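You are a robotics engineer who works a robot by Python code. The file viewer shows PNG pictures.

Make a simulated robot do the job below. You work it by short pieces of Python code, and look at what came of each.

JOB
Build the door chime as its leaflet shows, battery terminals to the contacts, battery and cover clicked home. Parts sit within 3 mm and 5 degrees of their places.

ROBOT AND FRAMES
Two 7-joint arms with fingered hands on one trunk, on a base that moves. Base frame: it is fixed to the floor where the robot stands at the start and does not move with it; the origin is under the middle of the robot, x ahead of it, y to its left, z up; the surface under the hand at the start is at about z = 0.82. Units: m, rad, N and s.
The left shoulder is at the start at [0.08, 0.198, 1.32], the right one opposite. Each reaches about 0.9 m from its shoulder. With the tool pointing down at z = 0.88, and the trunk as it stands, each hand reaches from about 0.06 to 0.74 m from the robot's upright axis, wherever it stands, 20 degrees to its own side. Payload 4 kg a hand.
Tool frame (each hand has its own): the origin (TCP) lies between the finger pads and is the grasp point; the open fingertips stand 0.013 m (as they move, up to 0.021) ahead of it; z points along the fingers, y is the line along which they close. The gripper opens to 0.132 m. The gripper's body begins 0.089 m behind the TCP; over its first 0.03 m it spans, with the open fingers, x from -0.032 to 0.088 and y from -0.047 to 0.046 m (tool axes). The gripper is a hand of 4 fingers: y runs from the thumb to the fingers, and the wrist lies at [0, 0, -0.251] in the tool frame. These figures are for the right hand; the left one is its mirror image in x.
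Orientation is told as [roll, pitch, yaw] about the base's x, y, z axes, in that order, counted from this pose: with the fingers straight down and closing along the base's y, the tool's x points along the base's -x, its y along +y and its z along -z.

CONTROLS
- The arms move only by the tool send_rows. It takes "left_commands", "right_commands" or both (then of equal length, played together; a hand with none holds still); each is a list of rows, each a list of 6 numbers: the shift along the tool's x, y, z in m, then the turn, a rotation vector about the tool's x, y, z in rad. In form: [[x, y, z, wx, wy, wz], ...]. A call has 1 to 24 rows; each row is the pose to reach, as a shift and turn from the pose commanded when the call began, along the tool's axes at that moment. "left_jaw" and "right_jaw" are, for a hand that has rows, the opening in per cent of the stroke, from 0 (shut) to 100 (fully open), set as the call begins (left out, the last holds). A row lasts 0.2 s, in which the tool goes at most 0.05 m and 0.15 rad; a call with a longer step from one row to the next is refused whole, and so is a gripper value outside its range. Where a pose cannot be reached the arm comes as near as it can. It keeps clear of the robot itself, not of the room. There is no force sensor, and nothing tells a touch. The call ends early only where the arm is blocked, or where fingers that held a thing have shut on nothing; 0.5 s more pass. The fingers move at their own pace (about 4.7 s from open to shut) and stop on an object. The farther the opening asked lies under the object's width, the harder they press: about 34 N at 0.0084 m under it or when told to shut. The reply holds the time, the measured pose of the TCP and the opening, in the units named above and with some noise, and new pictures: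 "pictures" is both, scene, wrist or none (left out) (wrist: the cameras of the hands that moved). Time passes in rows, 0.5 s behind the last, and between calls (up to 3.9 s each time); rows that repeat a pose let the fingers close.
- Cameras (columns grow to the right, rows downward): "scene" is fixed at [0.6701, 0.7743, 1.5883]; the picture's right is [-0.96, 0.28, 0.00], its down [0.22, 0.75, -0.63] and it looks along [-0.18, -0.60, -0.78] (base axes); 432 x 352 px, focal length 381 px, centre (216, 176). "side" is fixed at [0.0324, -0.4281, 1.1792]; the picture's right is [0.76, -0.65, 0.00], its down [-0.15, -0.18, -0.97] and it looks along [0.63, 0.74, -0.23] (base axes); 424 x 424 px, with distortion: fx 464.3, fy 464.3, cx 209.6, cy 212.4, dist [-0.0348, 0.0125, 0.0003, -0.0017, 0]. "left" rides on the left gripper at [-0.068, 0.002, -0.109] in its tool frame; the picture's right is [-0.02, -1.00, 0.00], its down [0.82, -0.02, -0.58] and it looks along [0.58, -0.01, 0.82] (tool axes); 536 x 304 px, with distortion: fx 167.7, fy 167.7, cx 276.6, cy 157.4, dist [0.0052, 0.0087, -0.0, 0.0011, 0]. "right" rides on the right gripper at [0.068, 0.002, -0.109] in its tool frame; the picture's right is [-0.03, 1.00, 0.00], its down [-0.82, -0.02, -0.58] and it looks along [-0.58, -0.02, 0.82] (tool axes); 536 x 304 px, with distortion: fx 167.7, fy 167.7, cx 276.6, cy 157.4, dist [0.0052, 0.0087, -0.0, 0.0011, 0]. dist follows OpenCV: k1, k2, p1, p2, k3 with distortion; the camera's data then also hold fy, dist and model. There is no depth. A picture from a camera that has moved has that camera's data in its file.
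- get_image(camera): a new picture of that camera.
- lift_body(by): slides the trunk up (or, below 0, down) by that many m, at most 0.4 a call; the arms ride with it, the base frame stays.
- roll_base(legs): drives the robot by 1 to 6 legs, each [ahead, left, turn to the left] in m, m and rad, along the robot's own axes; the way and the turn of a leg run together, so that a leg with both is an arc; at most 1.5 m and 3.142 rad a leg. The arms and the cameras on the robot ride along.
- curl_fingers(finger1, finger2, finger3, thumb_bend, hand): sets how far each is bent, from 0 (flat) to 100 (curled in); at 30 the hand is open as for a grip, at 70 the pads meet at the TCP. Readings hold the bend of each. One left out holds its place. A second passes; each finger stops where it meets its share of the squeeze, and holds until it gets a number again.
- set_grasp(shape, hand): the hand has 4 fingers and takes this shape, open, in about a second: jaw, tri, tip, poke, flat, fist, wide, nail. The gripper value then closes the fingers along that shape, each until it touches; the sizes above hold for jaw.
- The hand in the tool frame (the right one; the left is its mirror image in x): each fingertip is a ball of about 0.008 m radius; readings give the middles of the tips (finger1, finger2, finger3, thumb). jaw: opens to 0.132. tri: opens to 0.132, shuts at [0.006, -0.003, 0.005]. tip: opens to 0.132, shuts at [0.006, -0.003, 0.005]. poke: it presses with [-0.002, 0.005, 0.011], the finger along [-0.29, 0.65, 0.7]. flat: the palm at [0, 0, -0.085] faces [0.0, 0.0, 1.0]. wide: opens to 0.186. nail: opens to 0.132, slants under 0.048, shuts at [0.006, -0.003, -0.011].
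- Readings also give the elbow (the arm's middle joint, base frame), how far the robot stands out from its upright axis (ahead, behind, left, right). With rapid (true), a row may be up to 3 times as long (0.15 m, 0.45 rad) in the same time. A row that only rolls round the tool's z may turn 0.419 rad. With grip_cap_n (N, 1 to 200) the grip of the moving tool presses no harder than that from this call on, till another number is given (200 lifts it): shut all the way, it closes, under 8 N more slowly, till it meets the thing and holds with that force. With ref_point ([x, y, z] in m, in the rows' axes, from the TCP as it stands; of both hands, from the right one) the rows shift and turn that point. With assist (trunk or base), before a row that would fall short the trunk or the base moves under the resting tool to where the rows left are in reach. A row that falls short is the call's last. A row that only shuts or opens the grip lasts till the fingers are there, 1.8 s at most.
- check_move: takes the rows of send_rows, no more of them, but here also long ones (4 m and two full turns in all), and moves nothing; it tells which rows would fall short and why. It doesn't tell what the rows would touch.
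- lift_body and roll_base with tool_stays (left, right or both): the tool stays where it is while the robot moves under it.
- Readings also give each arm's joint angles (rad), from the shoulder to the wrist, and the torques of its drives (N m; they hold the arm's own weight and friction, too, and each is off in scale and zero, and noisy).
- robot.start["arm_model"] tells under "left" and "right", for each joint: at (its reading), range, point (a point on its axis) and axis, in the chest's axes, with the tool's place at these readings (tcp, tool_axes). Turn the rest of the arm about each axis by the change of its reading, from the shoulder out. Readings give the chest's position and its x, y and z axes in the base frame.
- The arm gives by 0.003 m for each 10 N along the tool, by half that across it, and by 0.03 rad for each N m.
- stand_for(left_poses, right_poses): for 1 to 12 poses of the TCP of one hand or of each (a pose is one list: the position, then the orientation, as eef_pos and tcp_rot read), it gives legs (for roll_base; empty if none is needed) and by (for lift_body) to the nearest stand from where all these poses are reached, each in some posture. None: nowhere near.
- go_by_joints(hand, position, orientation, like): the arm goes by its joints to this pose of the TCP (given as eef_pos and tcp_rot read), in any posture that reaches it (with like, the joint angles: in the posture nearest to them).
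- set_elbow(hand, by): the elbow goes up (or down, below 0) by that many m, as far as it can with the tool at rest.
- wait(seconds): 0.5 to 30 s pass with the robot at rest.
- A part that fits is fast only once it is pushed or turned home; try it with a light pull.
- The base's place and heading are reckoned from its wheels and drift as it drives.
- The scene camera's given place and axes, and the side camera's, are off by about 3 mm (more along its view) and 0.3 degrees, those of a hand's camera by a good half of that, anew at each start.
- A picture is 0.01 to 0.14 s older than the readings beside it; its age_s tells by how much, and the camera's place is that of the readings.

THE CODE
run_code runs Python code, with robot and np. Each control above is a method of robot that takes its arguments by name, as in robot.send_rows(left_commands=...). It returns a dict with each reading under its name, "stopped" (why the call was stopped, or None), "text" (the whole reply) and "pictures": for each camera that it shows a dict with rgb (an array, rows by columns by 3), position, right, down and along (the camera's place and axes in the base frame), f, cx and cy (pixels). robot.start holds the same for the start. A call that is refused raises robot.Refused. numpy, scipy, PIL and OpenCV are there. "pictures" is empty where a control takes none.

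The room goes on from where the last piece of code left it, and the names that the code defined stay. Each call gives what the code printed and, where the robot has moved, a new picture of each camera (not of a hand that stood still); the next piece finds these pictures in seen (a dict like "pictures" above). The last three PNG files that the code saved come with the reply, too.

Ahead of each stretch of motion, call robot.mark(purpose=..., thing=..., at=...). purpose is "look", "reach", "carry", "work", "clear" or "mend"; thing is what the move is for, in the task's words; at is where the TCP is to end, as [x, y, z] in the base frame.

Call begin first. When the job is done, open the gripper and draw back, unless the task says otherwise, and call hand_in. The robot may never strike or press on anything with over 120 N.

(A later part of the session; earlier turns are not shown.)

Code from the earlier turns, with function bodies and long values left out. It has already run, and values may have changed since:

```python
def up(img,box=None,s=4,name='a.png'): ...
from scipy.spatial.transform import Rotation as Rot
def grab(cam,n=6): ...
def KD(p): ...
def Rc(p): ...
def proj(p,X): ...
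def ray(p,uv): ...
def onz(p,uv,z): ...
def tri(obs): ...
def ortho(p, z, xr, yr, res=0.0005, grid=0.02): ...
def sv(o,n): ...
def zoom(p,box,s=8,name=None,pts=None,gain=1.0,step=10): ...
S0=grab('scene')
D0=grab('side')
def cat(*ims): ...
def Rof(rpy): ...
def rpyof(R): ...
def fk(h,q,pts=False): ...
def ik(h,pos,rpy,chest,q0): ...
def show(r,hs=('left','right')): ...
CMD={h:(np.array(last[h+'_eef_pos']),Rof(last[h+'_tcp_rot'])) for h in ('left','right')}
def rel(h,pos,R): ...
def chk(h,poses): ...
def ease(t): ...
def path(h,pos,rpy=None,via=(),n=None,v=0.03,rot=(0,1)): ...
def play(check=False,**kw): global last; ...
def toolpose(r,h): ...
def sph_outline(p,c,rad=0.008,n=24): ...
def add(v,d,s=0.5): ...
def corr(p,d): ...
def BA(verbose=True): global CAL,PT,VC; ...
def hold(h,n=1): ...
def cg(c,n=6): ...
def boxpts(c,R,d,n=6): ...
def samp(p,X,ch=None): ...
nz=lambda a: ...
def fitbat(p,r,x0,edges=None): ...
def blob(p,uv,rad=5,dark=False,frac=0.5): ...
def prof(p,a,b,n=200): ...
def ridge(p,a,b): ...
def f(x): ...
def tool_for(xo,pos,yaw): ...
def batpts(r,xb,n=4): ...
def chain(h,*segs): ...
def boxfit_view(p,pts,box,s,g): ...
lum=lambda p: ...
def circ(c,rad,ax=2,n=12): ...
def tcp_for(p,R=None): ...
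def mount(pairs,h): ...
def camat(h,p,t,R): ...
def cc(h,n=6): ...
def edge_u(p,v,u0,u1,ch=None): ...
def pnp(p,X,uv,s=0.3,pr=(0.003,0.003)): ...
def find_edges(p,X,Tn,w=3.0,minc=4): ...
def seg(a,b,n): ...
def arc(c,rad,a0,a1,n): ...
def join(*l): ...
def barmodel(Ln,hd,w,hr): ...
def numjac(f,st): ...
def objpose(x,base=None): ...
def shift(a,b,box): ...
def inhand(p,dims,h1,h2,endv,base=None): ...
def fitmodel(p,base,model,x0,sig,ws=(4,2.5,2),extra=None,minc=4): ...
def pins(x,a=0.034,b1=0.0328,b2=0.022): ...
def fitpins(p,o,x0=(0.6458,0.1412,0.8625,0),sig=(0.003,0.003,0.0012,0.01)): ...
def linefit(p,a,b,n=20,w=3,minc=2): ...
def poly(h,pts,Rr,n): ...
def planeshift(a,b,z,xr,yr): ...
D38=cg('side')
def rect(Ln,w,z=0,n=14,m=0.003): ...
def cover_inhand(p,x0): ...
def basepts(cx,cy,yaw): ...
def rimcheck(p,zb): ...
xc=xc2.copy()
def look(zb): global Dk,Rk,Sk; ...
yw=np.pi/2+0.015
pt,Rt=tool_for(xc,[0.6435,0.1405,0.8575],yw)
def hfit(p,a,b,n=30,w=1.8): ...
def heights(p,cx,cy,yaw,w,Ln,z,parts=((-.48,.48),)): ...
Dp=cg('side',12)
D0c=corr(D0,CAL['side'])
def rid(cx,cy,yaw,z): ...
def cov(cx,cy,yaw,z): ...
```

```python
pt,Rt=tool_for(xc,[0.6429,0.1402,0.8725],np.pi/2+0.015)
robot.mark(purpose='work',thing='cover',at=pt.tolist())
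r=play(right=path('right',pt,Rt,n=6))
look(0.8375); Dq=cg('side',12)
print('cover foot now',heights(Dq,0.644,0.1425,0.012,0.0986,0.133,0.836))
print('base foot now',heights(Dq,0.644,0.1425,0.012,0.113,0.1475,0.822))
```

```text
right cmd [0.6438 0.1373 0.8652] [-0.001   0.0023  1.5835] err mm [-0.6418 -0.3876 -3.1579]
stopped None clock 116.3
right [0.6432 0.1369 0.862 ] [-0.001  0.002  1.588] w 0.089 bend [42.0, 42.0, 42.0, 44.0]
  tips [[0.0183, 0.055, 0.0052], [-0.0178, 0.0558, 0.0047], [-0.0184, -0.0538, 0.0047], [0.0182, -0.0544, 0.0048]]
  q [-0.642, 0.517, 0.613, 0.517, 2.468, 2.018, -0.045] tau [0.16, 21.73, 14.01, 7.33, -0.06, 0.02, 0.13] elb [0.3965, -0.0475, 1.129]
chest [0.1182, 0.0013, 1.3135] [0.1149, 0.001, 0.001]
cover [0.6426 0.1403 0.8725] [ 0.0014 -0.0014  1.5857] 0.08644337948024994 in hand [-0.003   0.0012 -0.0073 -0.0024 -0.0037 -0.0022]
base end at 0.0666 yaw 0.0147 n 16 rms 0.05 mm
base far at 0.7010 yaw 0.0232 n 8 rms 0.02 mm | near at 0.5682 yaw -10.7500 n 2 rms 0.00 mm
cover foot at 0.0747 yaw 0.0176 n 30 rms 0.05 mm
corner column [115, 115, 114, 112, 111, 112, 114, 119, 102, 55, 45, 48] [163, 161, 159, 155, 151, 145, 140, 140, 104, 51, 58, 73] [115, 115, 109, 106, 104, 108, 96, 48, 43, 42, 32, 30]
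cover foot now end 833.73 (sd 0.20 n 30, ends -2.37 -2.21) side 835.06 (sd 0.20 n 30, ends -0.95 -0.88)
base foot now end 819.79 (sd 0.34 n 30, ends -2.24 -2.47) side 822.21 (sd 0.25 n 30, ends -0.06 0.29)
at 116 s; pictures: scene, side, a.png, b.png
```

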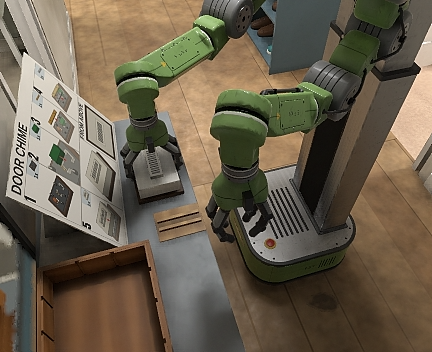

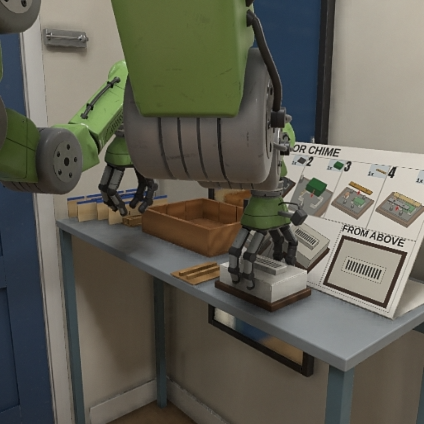

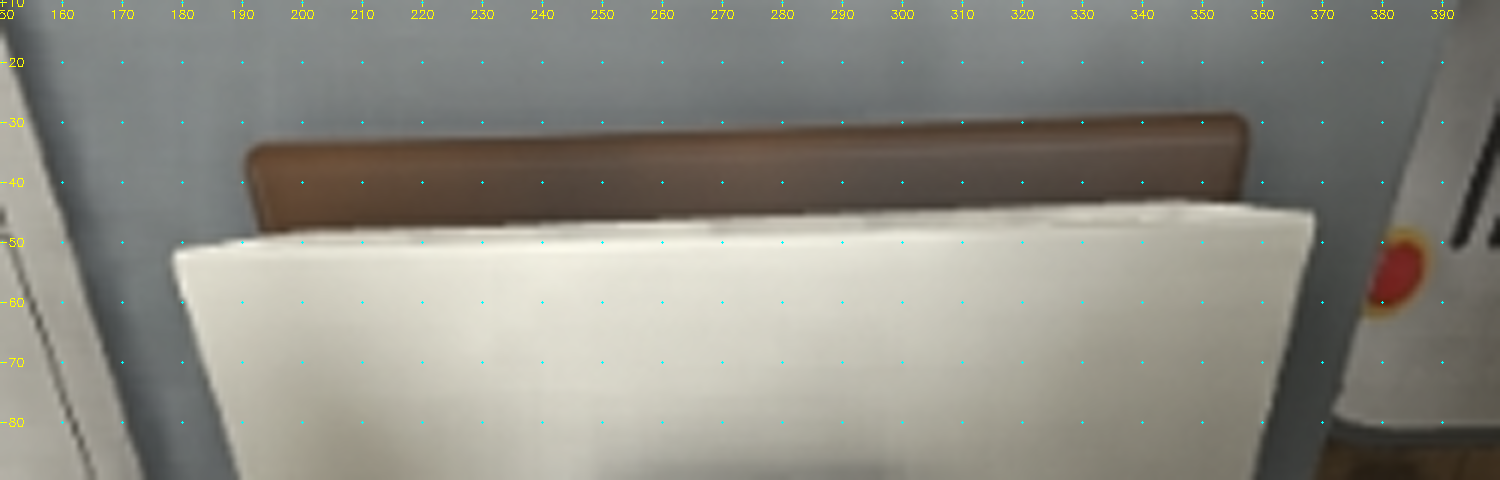

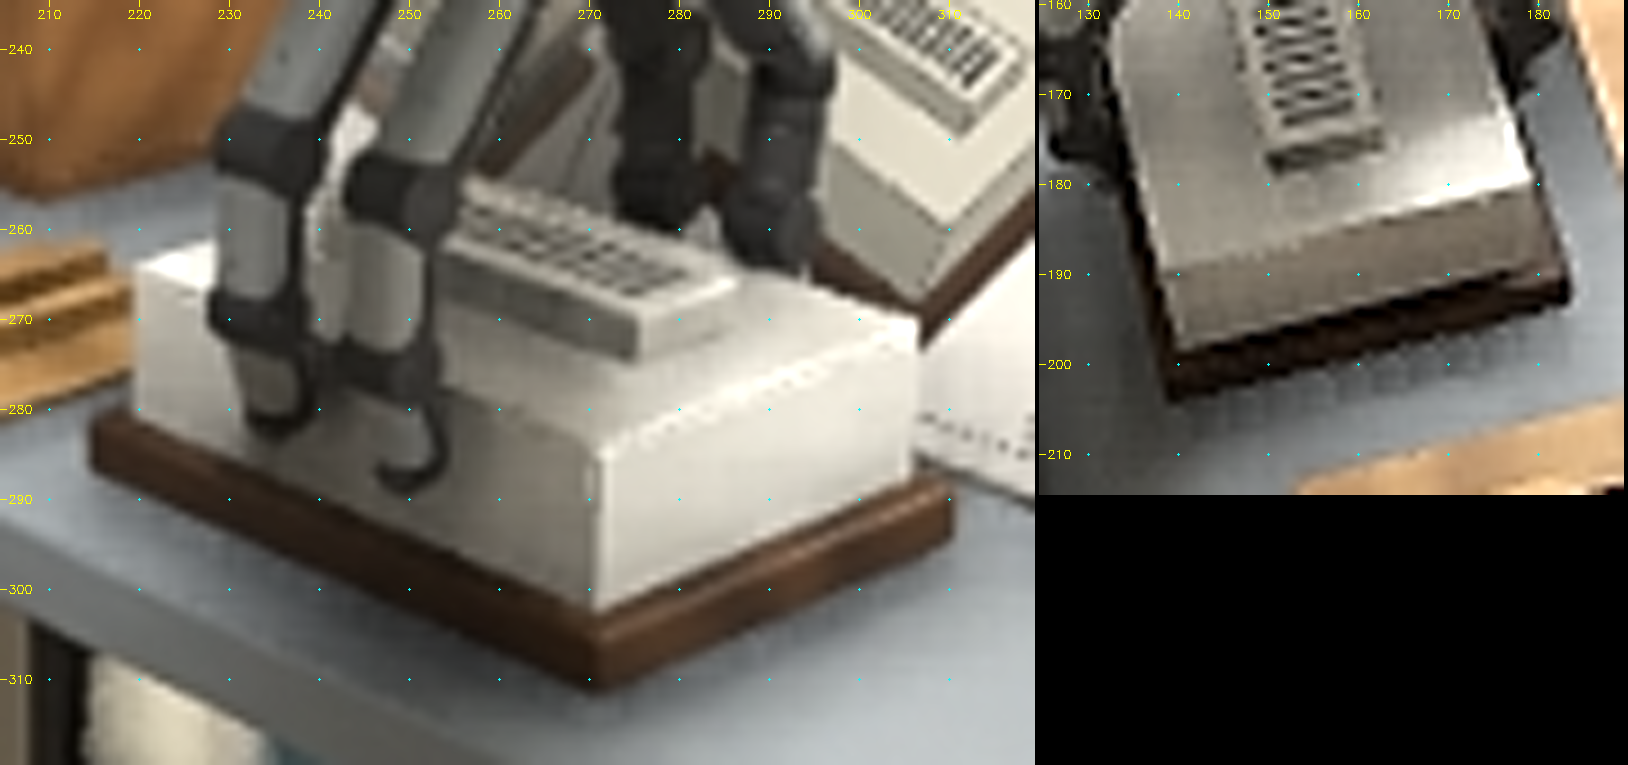

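```python
robot.mark(purpose='clear',thing='cover',at=[0.58,-0.06,0.99])
r=play(right=path('right',CMD['right'][0]+[0,0,-0.0035],n=2))
r=play(right=hold('right',1),right_jaw=90)
if r['right_gripper_width']>0.11:
    t=CMD['right'][0]
    r=play(check=True,right=path('right',[0.60,-0.04,0.99],via=[t+[0,0,0.09],t+[-0.005,-0.01,0.11]],n=13))
Df=cg('side',12);Sf=cg('scene');Rf=cc('right')
print('cover foot',heights(Df,0.644,0.1408,0.012,0.0986,0.133,0.835)); print('base foot',heights(Df,0.644,0.1408,0.012,0.113,0.1475,0.8215))
print('leaflet',shift(S0,Sf,(5,170,90,235)),'tray',shift(S0,Sf,(40,250,170,340)))
sv(cat(zoom(Df,(205,235,320,320),8,gain=1.2),zoom(Sf,(115,135,210,245),6,gain=1.1)),'a.png')
```

```text
right cmd [0.6438 0.1373 0.8617] [-0.001   0.0023  1.5835] err mm [-0.5418 -0.2876  0.0421]
stopped None clock 116.9
right [0.6433 0.137  0.8617] [-0.001  0.     1.588] w 0.089 bend [42.0, 42.0, 43.0, 44.0]
  tips [[0.0183, 0.055, 0.0052], [-0.0178, 0.0558, 0.0047], [-0.0175, -0.0522, 0.0047], [0.0182, -0.0544, 0.0048]]
  q [-0.642, 0.524, 0.604, 0.515, 2.473, 2.011, -0.042] tau [-0.77, 19.11, 12.48, 7.17, 0.12, -0.5, 0.09] elb [0.3956, -0.0493, 1.1302]
chest [0.1183, 0.0025, 1.3145] [0.1147, 0.0009, 0.001]
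right cmd [0.6438 0.1373 0.8617] [-0.001   0.0023  1.5835] err mm [1.3582 2.0124 0.9421]
stopped None clock 118.4
right [0.6452 0.1393 0.8626] [-0.001  0.     1.587] w 0.12 bend [34.0, 34.0, 34.0, 34.0]
  tips [[0.0177, 0.0663, 0.0057], [-0.0182, 0.0665, 0.0053], [-0.0175, -0.0677, 0.004], [0.0174, -0.0681, 0.0049]]
  q [-0.642, 0.525, 0.602, 0.515, 2.473, 2.009, -0.04] tau [0.41, 18.34, 12.39, 6.81, 0.06, -0.01, 0.0] elb [0.3956, -0.0493, 1.1302]
chest [0.1183, 0.0029, 1.3144] [0.1148, 0.001, 0.001]
right cmd [ 0.6  -0.04  0.99] [-0.001   0.0023  1.5835] err mm [ 0.9  0.5 -0.3]
stopped None clock 121.3
right [ 0.6009 -0.0395  0.9897] [-0.003  0.     1.587] w 0.1202 bend [34.0, 34.0, 34.0, 34.0]
  tips [[0.0177, 0.0663, 0.0057], [-0.0182, 0.0665, 0.0053], [-0.0175, -0.0677, 0.004], [0.0178, -0.0673, 0.0051]]
  q [-0.372, -0.188, 1.564, 0.618, 2.044, 2.639, -0.742] tau [-0.14, 11.75, 11.71, 5.41, -0.04, 0.06, 0.0] elb [0.3262, -0.1458, 1.1496]
chest [0.1174, 0.0005, 1.3129] [0.1148, 0.0009, 0.001]
cover foot end 834.91 (sd 0.14 n 30, ends -0.13 -0.02) side 835.17 (sd 0.24 n 30, ends 0.17 0.09)
base foot end 820.87 (sd 0.34 n 30, ends -0.65 -0.96) side 822.21 (sd 0.16 n 30, ends 0.74 0.73)
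leaflet [-0.0147 -0.0239] tray [ 0.0174 -0.0031]
at 121 s; pictures: scene, right, side, a.png
```

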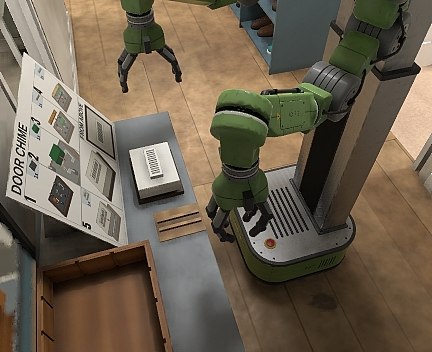

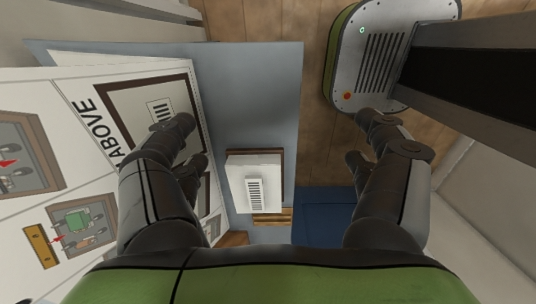

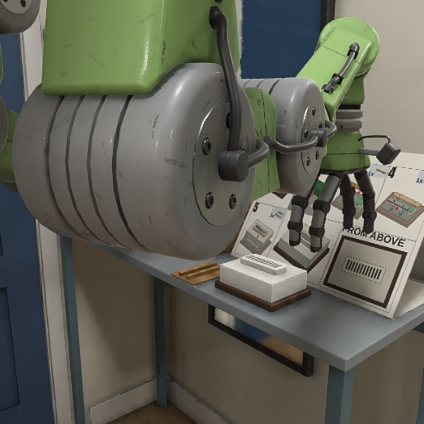

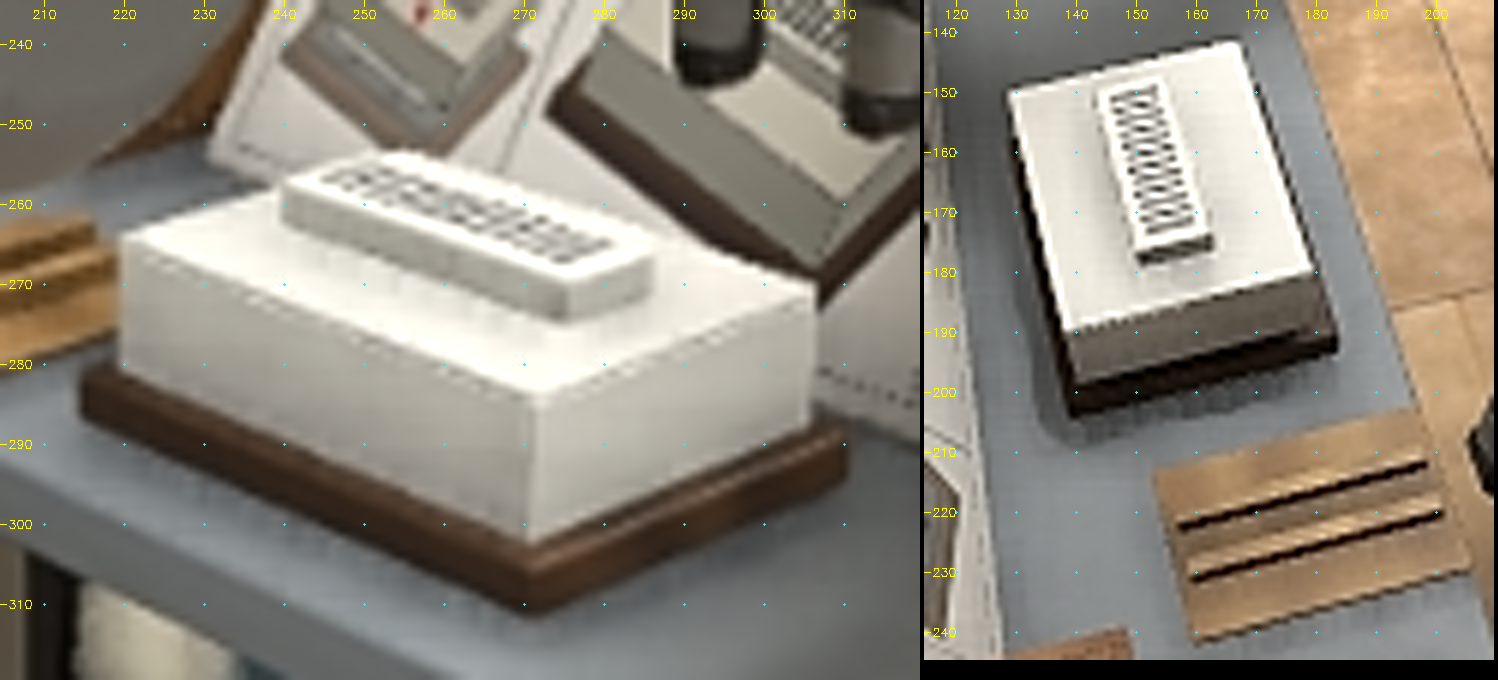

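Request:
hand_in()

```text
Handed in.
```

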